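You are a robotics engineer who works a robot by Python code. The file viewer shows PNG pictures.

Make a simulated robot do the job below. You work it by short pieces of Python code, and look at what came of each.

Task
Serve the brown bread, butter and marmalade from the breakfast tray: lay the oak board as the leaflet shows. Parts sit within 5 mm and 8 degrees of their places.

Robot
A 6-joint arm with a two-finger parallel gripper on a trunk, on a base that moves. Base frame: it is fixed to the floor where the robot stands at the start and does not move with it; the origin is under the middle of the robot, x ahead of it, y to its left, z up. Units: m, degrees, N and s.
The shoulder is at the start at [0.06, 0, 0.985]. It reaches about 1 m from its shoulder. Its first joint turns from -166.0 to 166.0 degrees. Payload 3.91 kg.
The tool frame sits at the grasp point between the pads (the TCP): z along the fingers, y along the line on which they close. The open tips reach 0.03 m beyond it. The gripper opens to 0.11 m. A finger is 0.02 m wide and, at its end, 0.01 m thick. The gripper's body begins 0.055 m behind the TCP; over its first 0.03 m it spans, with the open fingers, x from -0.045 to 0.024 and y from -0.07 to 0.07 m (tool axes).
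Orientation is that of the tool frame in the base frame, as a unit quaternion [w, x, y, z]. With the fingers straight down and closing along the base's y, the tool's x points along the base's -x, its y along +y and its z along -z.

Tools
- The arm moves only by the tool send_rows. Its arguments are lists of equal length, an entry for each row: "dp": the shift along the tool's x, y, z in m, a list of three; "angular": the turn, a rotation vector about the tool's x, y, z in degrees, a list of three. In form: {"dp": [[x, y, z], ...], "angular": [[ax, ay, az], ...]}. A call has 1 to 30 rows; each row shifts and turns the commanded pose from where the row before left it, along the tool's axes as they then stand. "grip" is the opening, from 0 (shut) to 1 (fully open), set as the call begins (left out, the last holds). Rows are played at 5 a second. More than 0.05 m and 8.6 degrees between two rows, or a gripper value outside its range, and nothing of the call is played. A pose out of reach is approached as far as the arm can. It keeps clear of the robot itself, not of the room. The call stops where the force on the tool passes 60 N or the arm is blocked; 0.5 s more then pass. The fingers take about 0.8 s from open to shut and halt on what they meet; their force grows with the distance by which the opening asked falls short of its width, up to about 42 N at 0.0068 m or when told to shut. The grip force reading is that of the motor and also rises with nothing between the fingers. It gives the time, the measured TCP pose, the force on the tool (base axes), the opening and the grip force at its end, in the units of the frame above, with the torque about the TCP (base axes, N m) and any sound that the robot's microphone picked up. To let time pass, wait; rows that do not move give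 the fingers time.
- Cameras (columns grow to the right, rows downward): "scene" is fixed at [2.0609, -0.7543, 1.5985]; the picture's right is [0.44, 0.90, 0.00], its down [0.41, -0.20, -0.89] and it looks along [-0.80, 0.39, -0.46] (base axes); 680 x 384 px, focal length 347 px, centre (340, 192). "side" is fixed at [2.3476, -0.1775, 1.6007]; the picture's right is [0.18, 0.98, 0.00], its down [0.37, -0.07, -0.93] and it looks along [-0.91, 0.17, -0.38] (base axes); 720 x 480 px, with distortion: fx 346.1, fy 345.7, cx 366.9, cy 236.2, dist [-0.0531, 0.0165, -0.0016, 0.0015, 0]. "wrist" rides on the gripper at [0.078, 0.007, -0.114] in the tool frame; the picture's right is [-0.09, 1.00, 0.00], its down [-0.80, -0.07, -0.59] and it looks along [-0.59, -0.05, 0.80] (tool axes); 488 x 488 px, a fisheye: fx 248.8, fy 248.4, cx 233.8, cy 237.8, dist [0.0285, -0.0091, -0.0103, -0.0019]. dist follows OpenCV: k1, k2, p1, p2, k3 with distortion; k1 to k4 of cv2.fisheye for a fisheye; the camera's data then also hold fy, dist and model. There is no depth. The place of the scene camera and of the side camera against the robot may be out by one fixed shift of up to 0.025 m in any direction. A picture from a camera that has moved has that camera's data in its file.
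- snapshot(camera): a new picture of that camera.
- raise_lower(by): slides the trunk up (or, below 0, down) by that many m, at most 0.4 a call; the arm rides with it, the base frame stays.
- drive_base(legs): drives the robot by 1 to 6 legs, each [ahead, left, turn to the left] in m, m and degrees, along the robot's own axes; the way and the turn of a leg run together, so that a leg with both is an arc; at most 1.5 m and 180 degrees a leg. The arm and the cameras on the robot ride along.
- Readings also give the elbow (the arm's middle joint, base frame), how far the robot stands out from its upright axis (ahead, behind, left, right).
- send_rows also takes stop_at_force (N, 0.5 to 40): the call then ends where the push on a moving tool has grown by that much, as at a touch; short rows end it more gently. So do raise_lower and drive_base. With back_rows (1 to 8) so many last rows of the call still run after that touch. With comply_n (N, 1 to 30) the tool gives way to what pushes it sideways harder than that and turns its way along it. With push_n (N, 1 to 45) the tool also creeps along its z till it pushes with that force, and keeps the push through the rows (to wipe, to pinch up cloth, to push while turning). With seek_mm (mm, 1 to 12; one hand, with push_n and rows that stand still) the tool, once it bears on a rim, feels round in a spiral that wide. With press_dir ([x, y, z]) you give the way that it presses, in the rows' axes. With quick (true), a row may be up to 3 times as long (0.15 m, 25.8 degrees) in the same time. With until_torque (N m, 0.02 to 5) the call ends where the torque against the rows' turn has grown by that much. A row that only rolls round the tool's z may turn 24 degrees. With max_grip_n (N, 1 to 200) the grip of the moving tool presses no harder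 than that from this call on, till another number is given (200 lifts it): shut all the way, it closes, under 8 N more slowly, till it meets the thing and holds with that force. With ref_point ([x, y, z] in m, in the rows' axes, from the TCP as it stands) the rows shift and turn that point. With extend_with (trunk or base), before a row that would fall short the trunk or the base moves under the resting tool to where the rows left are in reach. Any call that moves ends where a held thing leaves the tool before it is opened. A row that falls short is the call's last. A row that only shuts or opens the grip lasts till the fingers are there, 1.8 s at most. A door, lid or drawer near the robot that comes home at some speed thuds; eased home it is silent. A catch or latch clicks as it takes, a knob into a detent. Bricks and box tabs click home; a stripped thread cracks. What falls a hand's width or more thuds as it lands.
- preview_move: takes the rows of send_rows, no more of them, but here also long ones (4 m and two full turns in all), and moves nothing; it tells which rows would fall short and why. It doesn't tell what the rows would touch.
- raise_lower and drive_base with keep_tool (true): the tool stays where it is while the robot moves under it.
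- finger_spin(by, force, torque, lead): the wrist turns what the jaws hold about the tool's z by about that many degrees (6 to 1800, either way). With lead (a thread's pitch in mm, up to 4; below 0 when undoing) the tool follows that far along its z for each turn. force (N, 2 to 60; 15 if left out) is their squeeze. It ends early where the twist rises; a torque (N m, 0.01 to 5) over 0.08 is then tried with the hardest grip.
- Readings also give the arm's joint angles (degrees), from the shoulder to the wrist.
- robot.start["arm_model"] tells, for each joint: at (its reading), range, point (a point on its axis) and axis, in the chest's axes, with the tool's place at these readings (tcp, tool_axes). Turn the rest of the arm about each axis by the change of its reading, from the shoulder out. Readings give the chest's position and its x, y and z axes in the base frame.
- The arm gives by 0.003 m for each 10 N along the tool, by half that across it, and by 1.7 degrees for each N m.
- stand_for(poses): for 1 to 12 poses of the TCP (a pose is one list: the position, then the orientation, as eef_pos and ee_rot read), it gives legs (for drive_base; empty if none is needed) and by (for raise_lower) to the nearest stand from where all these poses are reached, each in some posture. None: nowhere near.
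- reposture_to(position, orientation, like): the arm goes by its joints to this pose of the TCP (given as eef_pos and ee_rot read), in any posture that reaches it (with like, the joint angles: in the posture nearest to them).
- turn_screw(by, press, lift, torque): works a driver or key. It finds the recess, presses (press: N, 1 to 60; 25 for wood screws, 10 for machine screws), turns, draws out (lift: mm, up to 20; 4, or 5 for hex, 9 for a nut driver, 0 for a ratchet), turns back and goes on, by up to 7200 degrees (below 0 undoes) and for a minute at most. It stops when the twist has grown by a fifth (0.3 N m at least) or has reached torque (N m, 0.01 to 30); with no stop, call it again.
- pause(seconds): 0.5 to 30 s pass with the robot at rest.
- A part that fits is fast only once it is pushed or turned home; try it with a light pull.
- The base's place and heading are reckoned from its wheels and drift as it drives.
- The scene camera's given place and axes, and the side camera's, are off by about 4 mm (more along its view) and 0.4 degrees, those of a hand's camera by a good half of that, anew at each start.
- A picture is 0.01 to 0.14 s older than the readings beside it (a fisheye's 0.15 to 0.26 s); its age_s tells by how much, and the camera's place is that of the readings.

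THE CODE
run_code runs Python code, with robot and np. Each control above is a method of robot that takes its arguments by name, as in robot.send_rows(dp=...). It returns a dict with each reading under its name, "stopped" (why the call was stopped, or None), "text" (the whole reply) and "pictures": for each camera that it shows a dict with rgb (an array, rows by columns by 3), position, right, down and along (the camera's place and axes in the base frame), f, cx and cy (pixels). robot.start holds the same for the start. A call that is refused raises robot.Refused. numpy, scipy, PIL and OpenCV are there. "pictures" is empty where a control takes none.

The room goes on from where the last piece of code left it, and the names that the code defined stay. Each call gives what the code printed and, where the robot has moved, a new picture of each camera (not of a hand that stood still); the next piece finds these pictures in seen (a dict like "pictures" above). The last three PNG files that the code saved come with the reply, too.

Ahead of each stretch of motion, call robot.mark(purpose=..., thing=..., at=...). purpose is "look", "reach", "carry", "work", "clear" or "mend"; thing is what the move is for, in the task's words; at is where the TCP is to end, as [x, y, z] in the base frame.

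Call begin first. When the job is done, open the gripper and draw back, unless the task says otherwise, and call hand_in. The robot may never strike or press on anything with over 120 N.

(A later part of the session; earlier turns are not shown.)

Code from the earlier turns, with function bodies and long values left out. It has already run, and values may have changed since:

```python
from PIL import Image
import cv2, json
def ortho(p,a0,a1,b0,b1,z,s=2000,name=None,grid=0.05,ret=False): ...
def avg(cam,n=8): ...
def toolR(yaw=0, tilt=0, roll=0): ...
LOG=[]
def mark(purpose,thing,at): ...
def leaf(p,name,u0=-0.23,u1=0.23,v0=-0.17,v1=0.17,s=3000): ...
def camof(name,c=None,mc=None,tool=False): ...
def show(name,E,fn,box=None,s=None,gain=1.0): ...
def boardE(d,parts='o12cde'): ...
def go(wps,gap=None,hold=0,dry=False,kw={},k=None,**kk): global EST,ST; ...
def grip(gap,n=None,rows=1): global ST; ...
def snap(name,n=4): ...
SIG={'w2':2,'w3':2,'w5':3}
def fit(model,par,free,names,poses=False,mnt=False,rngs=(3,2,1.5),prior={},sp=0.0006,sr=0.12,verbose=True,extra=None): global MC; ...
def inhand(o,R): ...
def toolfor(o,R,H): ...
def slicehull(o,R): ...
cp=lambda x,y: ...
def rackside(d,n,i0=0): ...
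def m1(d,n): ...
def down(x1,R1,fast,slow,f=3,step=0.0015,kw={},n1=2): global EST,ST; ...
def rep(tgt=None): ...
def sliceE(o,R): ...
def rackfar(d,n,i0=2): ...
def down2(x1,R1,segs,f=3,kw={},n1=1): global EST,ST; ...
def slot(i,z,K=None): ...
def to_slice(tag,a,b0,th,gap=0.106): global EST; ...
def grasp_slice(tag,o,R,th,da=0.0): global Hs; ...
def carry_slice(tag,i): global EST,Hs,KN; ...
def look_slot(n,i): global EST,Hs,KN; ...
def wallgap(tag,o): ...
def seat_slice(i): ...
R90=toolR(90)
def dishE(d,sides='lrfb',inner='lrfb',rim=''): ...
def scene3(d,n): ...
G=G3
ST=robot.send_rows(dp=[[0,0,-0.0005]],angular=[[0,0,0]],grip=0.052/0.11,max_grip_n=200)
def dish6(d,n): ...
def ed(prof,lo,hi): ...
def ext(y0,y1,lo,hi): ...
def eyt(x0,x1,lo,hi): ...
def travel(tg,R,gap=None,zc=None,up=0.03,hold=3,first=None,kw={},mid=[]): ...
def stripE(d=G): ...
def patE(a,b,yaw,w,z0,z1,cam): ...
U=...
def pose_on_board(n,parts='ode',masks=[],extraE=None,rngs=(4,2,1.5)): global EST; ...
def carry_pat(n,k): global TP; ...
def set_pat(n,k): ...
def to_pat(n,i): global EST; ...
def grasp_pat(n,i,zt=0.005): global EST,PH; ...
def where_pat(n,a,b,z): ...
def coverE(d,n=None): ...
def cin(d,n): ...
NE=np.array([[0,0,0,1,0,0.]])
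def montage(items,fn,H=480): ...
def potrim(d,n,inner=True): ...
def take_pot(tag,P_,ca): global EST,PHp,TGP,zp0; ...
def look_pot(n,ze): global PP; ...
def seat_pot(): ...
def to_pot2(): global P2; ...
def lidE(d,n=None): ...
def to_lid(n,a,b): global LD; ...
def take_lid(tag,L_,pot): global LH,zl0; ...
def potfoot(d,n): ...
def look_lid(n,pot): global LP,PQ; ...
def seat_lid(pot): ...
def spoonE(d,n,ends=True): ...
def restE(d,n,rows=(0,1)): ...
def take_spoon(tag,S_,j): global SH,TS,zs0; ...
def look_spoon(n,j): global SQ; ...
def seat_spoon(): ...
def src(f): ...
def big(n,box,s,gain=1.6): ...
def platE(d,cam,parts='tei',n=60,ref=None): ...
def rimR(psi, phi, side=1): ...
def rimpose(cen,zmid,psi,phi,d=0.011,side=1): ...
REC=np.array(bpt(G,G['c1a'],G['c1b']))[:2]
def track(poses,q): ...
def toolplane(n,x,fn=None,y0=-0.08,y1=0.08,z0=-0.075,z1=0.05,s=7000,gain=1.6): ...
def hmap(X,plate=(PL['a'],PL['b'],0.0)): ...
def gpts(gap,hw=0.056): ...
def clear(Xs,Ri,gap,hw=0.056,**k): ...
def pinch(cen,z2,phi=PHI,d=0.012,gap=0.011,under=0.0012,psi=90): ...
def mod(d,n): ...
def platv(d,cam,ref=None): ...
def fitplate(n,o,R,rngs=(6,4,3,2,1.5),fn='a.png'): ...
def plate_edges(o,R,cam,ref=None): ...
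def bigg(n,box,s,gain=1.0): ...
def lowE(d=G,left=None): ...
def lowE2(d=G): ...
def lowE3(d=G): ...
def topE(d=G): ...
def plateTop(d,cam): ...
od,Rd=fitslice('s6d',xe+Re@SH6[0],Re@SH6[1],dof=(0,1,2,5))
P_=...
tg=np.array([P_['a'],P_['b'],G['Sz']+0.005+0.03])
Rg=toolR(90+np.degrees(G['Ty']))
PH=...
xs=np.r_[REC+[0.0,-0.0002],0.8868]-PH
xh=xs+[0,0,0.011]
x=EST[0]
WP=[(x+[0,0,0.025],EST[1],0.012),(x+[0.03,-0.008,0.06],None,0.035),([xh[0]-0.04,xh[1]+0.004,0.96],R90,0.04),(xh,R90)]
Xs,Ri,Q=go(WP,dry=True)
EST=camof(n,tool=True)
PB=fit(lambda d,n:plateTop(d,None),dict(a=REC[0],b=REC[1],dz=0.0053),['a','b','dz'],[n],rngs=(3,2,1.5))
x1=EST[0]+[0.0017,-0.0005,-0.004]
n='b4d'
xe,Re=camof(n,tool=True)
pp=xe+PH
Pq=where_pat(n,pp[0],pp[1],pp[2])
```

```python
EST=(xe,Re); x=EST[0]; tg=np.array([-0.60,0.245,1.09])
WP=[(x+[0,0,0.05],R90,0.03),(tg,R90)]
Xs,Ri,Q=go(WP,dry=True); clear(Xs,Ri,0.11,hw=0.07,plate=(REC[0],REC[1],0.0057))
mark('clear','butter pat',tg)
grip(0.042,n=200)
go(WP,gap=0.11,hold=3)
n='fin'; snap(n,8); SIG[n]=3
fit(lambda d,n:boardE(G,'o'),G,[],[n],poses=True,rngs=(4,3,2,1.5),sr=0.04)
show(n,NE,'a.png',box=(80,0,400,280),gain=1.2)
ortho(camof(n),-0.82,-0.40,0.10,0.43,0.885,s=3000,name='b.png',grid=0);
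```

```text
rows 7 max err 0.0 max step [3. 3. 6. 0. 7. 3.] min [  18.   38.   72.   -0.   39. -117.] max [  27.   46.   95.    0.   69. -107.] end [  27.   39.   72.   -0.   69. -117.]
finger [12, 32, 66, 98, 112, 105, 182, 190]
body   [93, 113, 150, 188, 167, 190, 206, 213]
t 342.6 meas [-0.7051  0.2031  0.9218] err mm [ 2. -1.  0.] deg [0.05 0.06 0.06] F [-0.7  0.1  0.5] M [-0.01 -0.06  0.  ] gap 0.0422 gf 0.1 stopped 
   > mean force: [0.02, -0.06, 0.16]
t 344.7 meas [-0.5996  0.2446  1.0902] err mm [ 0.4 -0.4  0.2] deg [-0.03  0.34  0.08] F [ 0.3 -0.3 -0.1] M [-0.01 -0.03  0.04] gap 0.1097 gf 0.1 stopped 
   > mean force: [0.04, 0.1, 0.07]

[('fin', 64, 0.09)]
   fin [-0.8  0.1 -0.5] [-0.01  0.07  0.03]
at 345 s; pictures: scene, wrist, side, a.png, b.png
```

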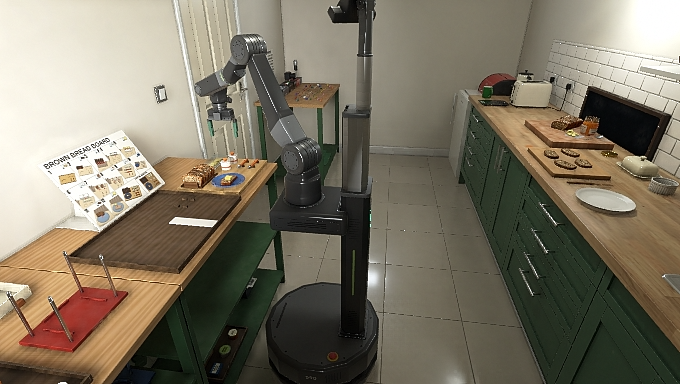

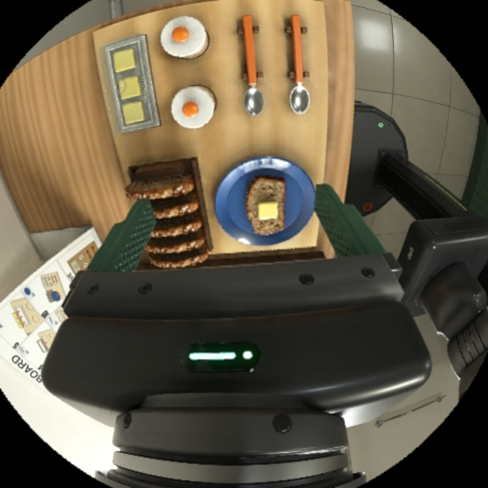

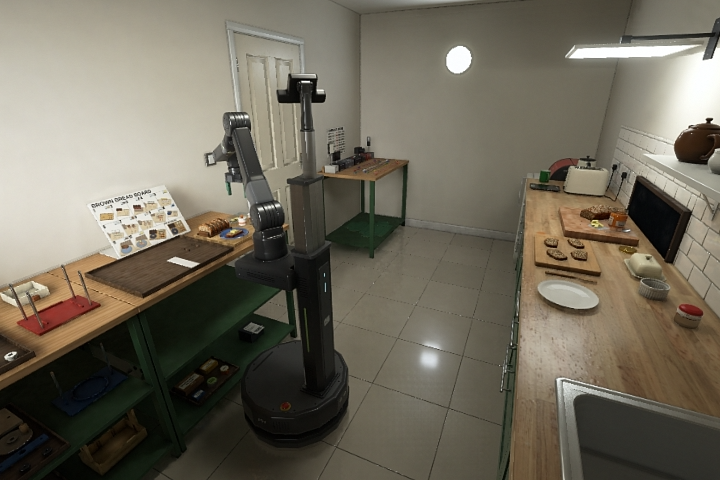

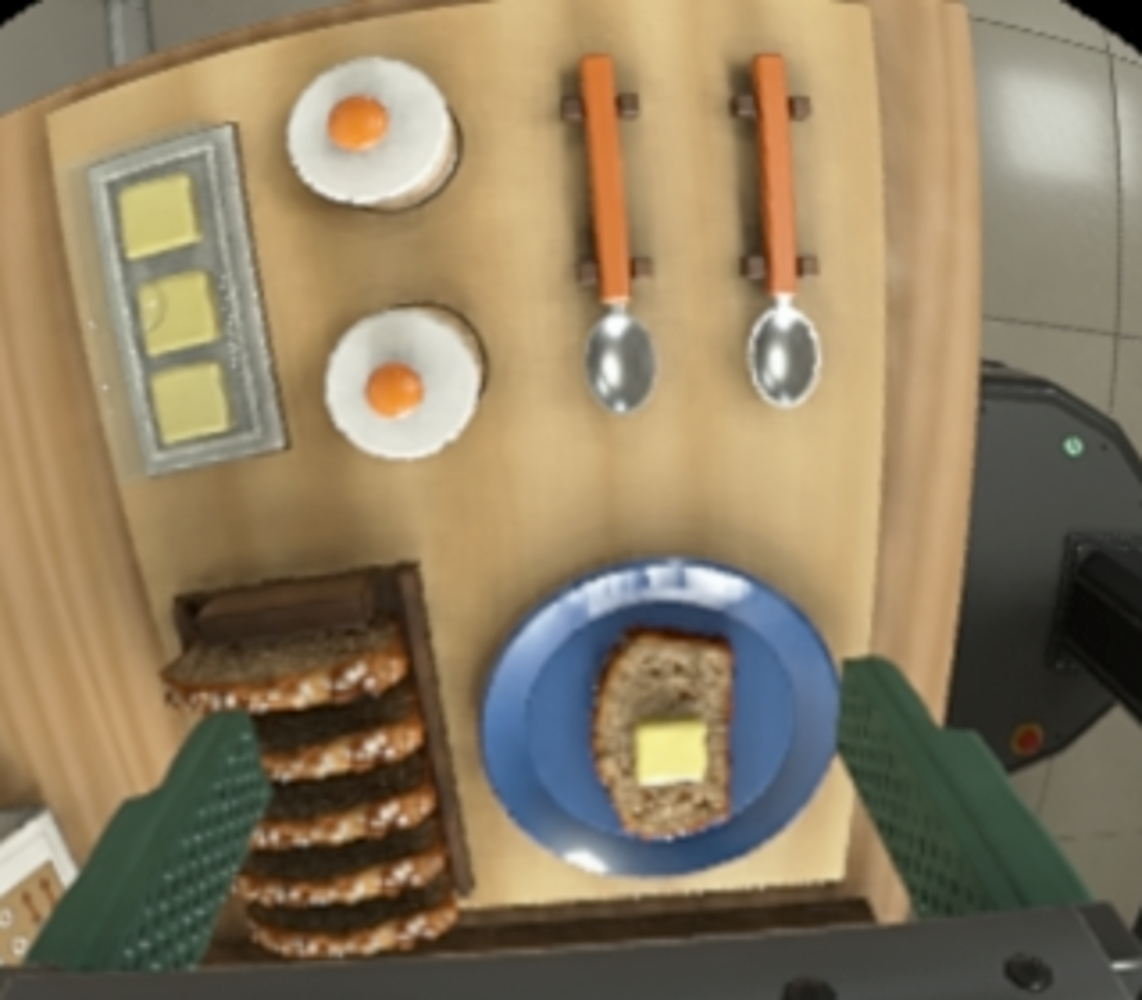

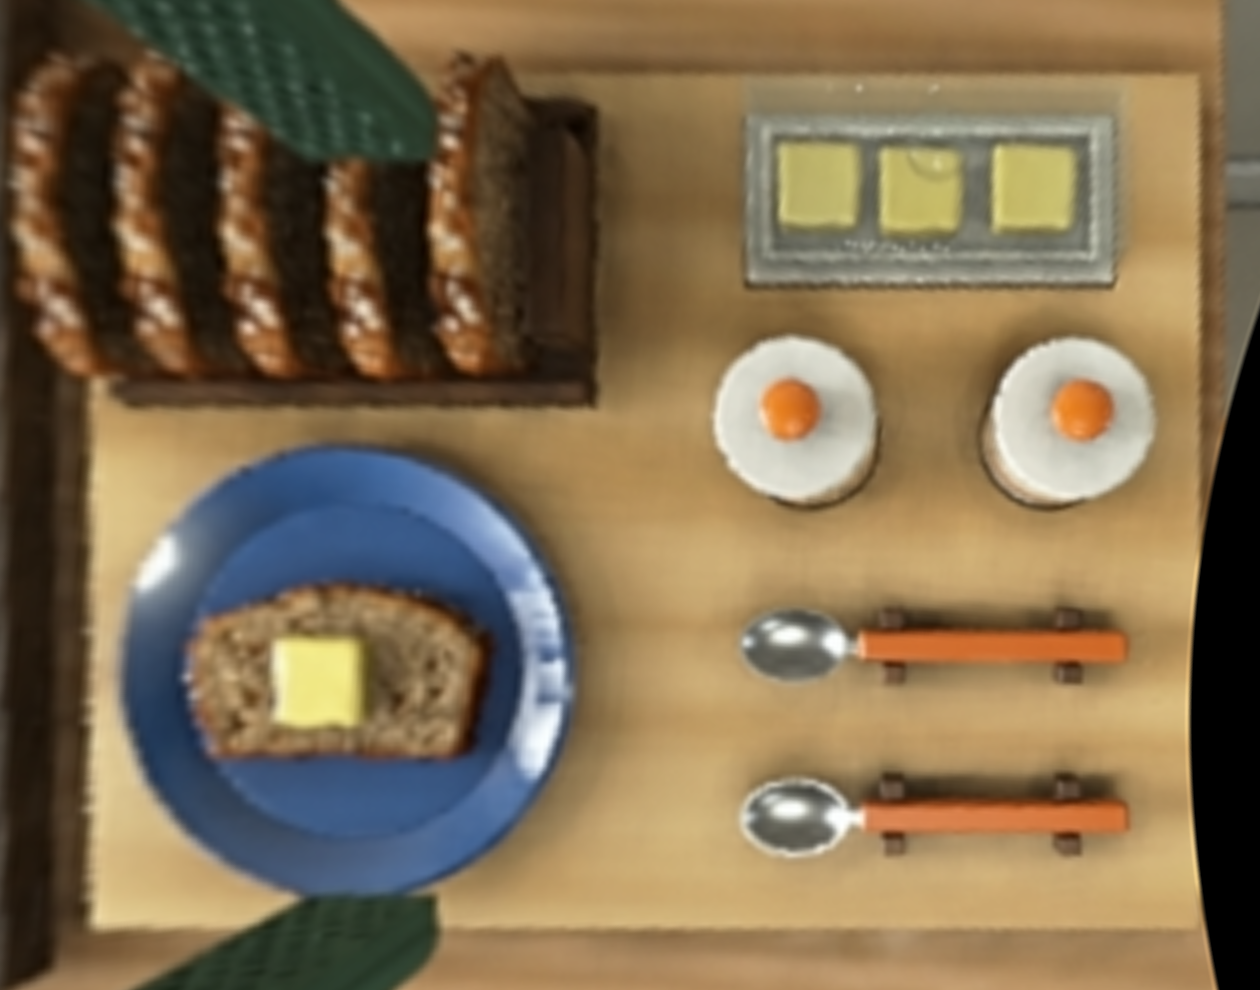

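```python
im=leaf(camof('p2a'),'t.png',u0=-0.05,u1=0.23,v0=-0.17,v1=0.05,s=4500)
srcp=np.float32([[695.5,521.5],[1101,521.5],[1099.5,830.5],[695.5,830]])
a0,a1,b0,b1=G['Ba']-G['Bw']/2,G['Ba']+G['Bw']/2,G['Bb']-G['Bh']/2,G['Bb']+G['Bh']/2
px=lambda a,b:((a+0.82)*3000,(0.43-b)*3000)
H=cv2.getPerspectiveTransform(srcp,np.float32([px(a0,b1),px(a1,b1),px(a1,b0),px(a0,b0)]))
L=cv2.warpPerspective(im,H,(1260,990),flags=cv2.INTER_CUBIC)
cam=camof('fin')
def blobs(img,kind,minA=300):
    f=img.astype(float); r,g,b=f[...,0],f[...,1],f[...,2]
    if kind=='y': m=(g>0.9*r)&(b<0.78*g)&(g>130)
    if kind=='o': m=(r>1.6*g)&(r>125)
    if kind=='b': m=(b>r*1.15)
    m=cv2.morphologyEx(m.astype(np.uint8),cv2.MORPH_CLOSE,np.ones((9,9))); m=cv2.morphologyEx(m,cv2.MORPH_OPEN,np.ones((9,9)))
    out=[]
    for c in cv2.findContours(m,cv2.RETR_EXTERNAL,cv2.CHAIN_APPROX_NONE)[0]:
        if cv2.contourArea(c)>minA:
            (x,y),(w,h),an=cv2.minAreaRect(c); out.append((round(x/3000-0.82,4),round(0.43-y/3000,4),round(w/3,1),round(h/3,1),round((an+45)%90-45,1)))
    return sorted(out)
print('leaflet pats',blobs(L,'y',2000)); print('leaflet plate',blobs(L,'b',20000))
print('real pats in dish',[b for b in blobs(ortho(cam,-0.82,-0.40,0.10,0.43,0.8775,s=3000,grid=0),'y',2000) if b[1]>0.3])
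print('real pat on slice',[b for b in blobs(ortho(cam,-0.82,-0.40,0.10,0.43,0.895,s=3000,grid=0),'y',2000) if b[1]<0.3])
print('real knobs',[b for b in blobs(ortho(cam,-0.82,-0.40,0.10,0.43,0.925,s=3000,grid=0),'o',1200) if 0.26<b[1]<0.31 and b[0]>-0.6])
print('leaflet orange',[b for b in blobs(L,'o',800) if b[0]>-0.6])
print('real handles',[b for b in blobs(ortho(cam,-0.82,-0.40,0.10,0.43,0.887,s=3000,grid=0),'o',3000) if b[1]<0.24 and b[0]>-0.6])
Pq=where_pat('fin',REC[0],REC[1],0.8868)
O=ortho(cam,-0.82,-0.40,0.10,0.43,0.886,s=3000,grid=0)
Image.fromarray(L).save('a.png'); Image.fromarray(cv2.addWeighted(L,0.55,O,0.45,0)).save('b.png')
```

```text
leaflet pats [(-0.7098, 0.2048, 23.0, 23.0, 0.0), (-0.5468, 0.3683, 28.7, 27.7, 0.0), (-0.511, 0.368, 27.3, 26.7, 0.0), (-0.475, 0.368, 28.7, 28.0, 0.0)]
leaflet plate [(-0.7095, 0.2045, 148.4, 147.3, -32.9)]
real pats in dish [(-0.5478, 0.3717, 28.7, 28.3, 0.0), (-0.513, 0.3698, 29.0, 28.7, 0.0), (-0.4745, 0.3702, 29.0, 30.3, 0.0)]
real pat on slice [(-0.7088, 0.2037, 28.7, 28.3, 0.0)]
real knobs [(-0.5515, 0.2867, 14.7, 13.7, 0.0), (-0.4665, 0.2865, 15.0, 14.3, 0.0)]
leaflet orange [(-0.4997, 0.1563, 9.3, 53.3, 0.0), (-0.496, 0.2142, 9.0, 62.0, 0.0), (-0.4692, 0.2855, 11.0, 10.3, 0.0)]
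real handles [(-0.4882, 0.2148, 86.3, 10.3, 0.0), (-0.4872, 0.158, 10.3, 85.0, -0.3)]
a=-0.7083(0.5) b=0.2035(0.3) y=0.0273(51.5)
[('fin', 26, 0.2)]
at 345 s; pictures: t.png, a.png, b.png
```

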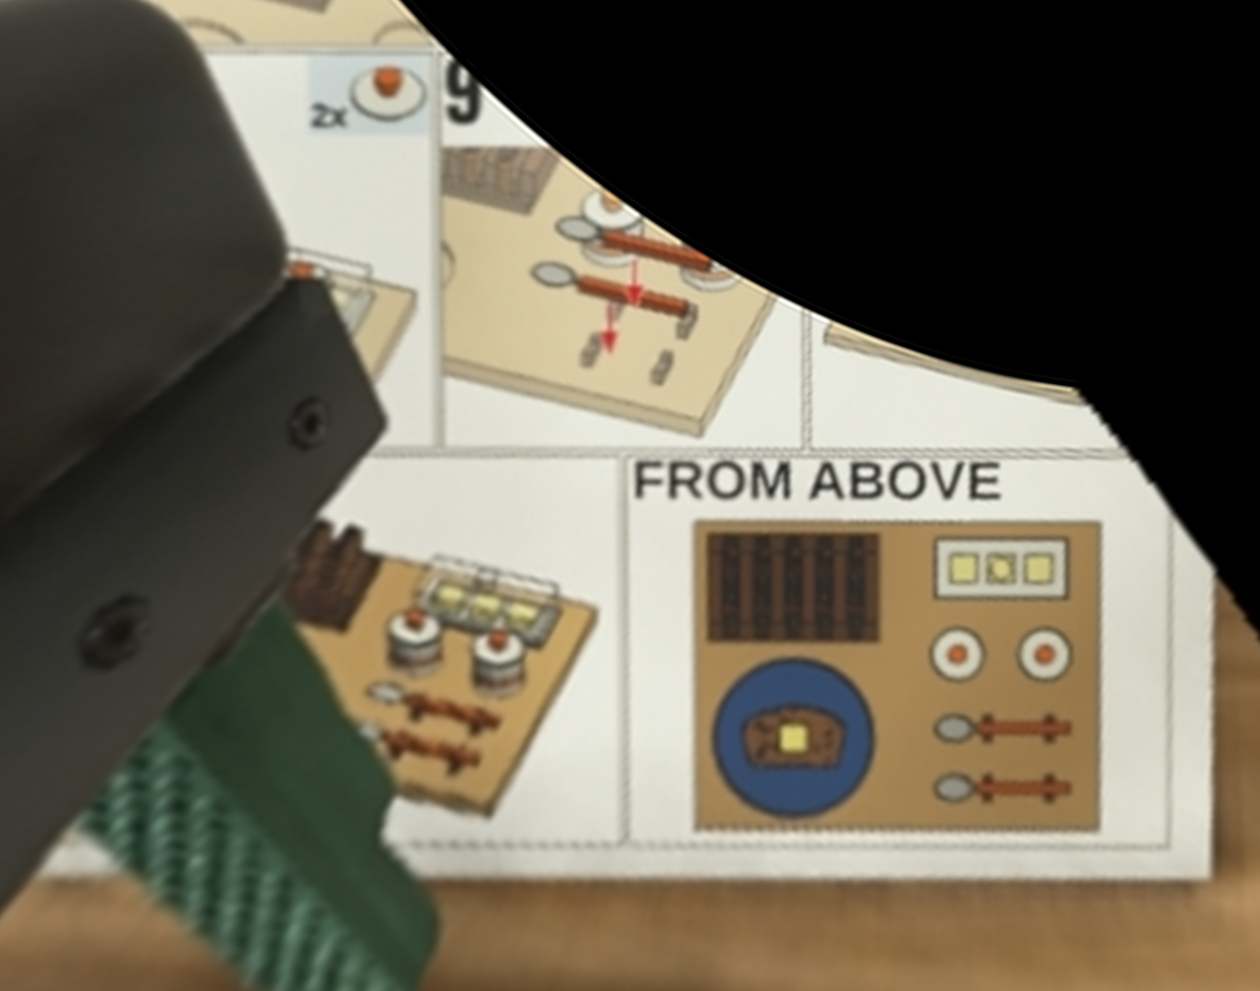

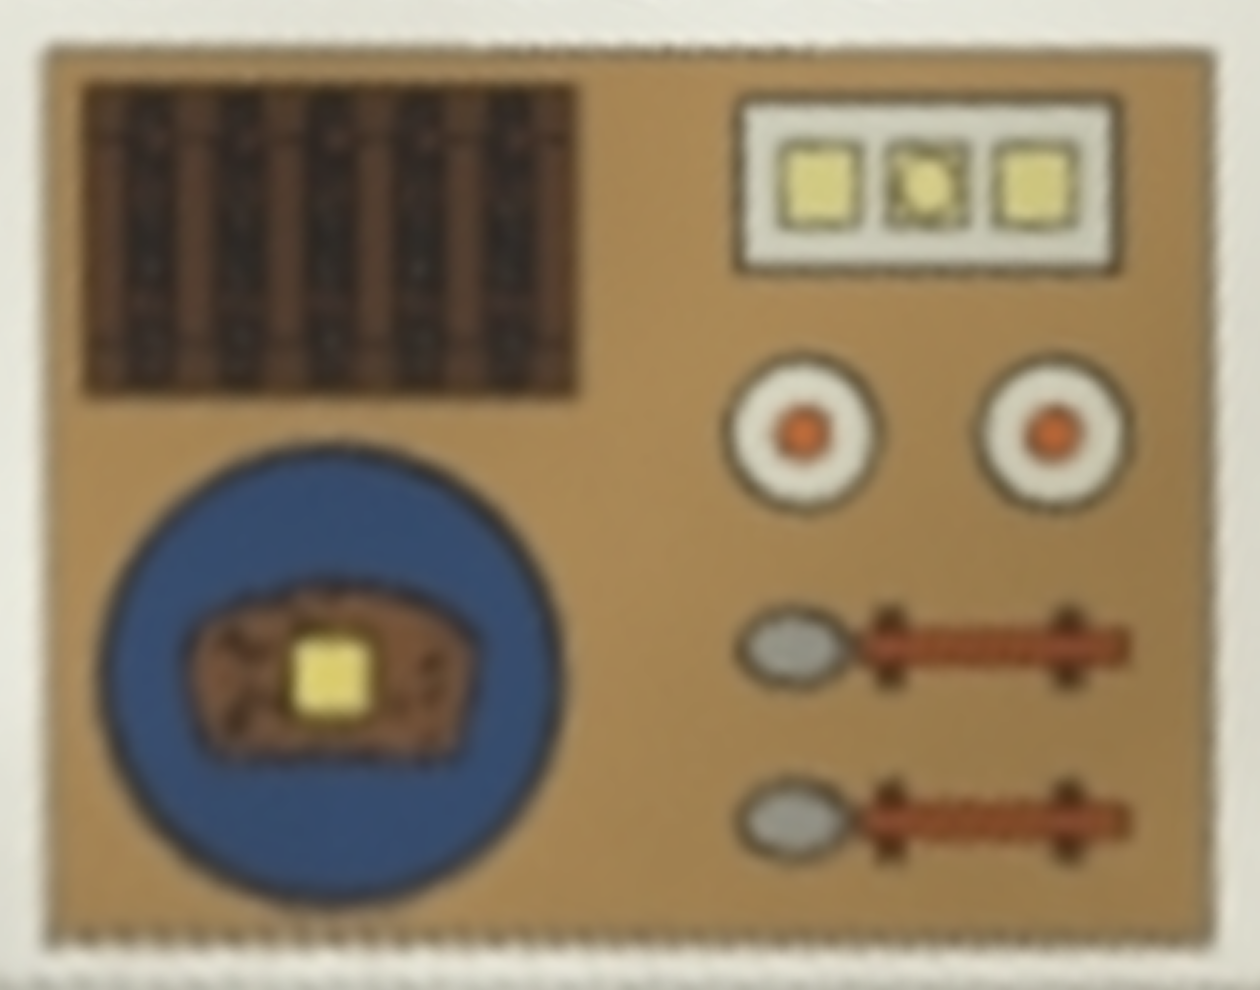

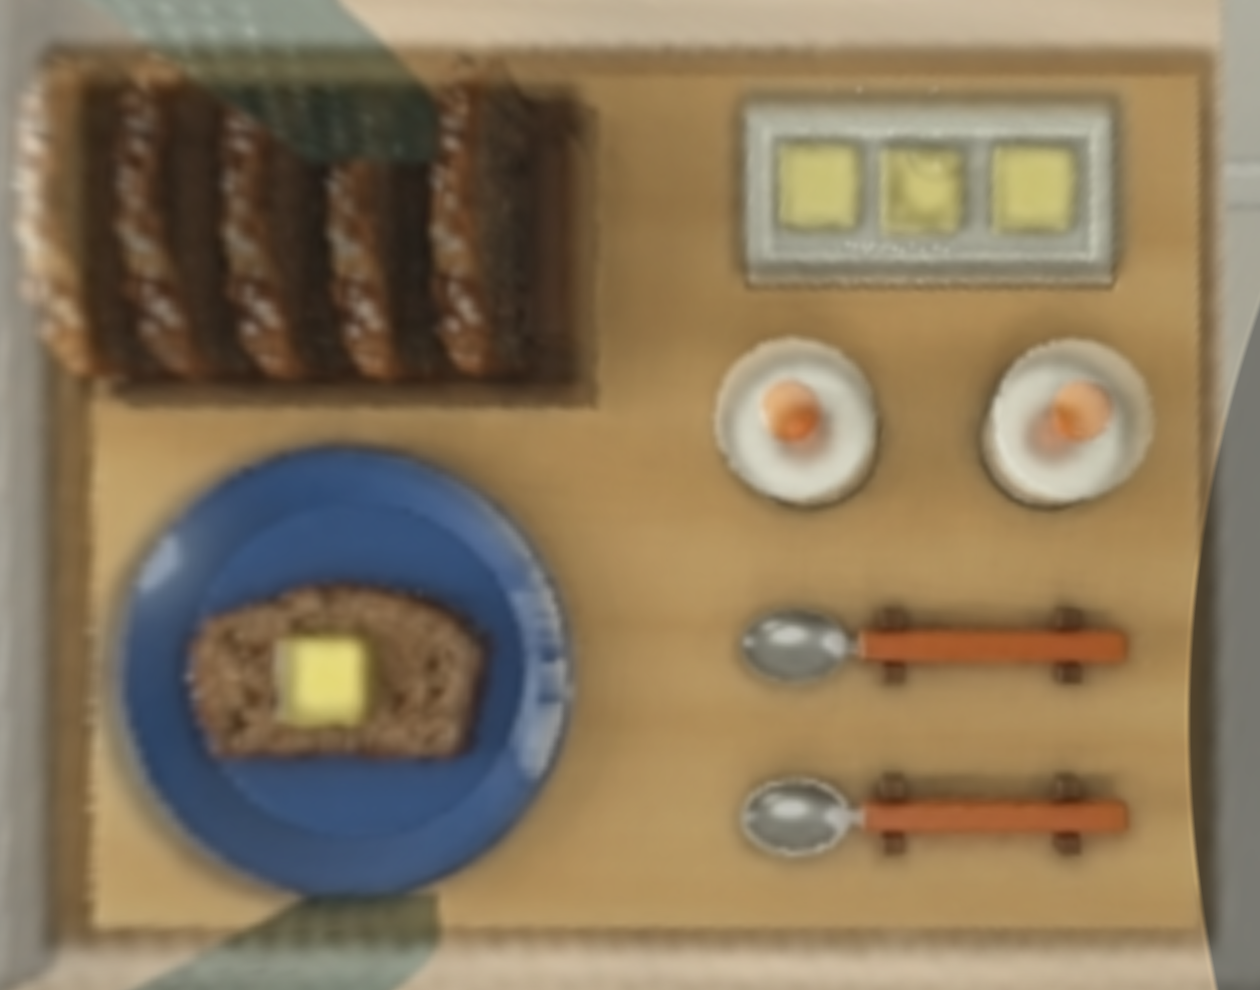

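```python
outs=[]
for n in ('fin','b4c'):
    O=ortho(camof(n),-0.81,-0.61,0.28,0.42,0.924,s=4500,grid=0).copy(); O=(255*(O/255.)**(1/1.3)).astype(np.uint8)
    for k in range(-2,3):
        a=G['Ba']+G['r1a']+k*G['Dp']; u=int((a+0.81)*4500)
        cv2.line(O,(u,int((0.42-0.3985)*4500)),(u,int((0.42-0.3015)*4500)),(0,255,255),1)
    outs.append(O)
Image.fromarray(np.hstack(outs)).save('a.png')
p=avg('scene',6); Image.fromarray(p['rgb']).crop((160,135,290,215)).resize((1300,800),Image.BICUBIC).save('b.png')
print([l for l in LOG if 'sound' in l.lower() or 'thud' in l.lower()][-3:])
```

```text
[]
at 345 s; pictures: a.png, b.png
```

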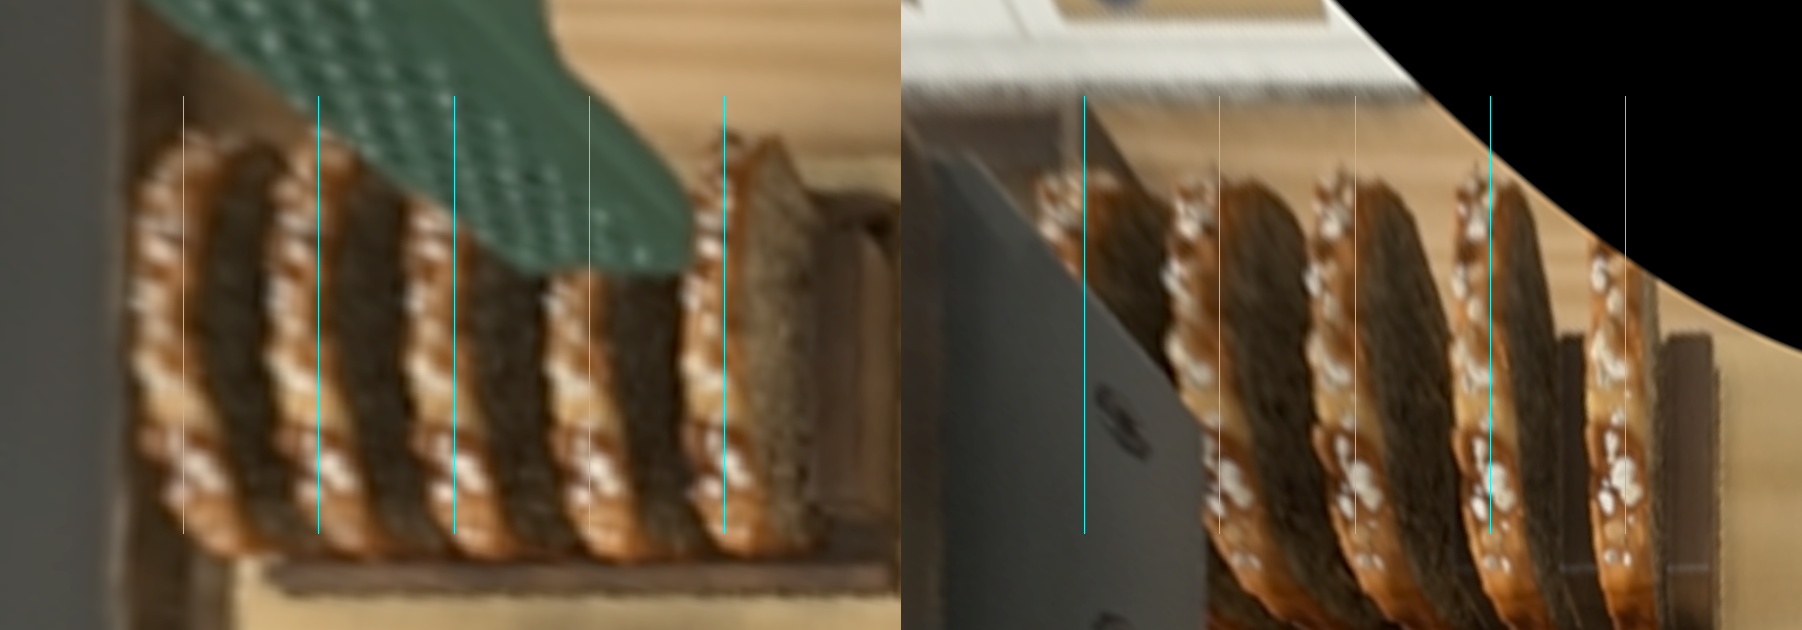

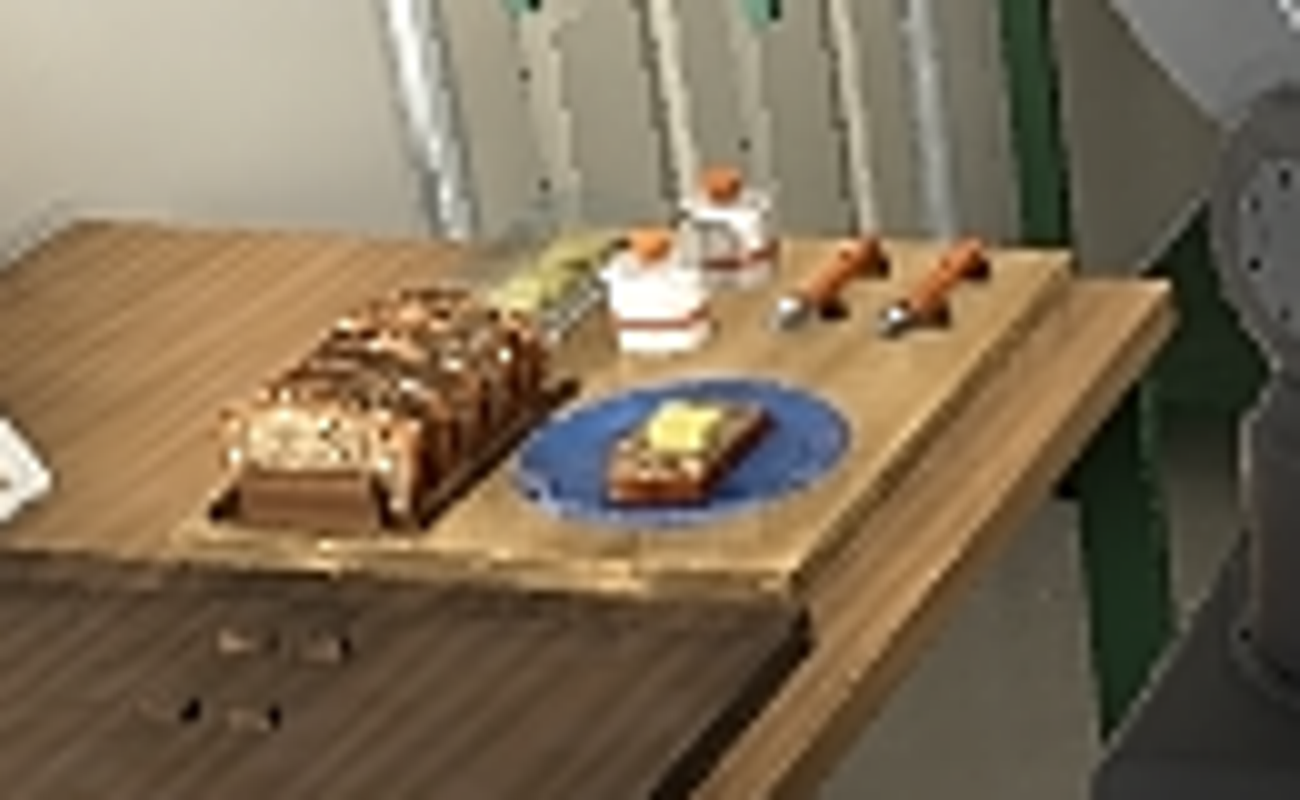

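Request:
hand_in()

```text
Handed in.
```

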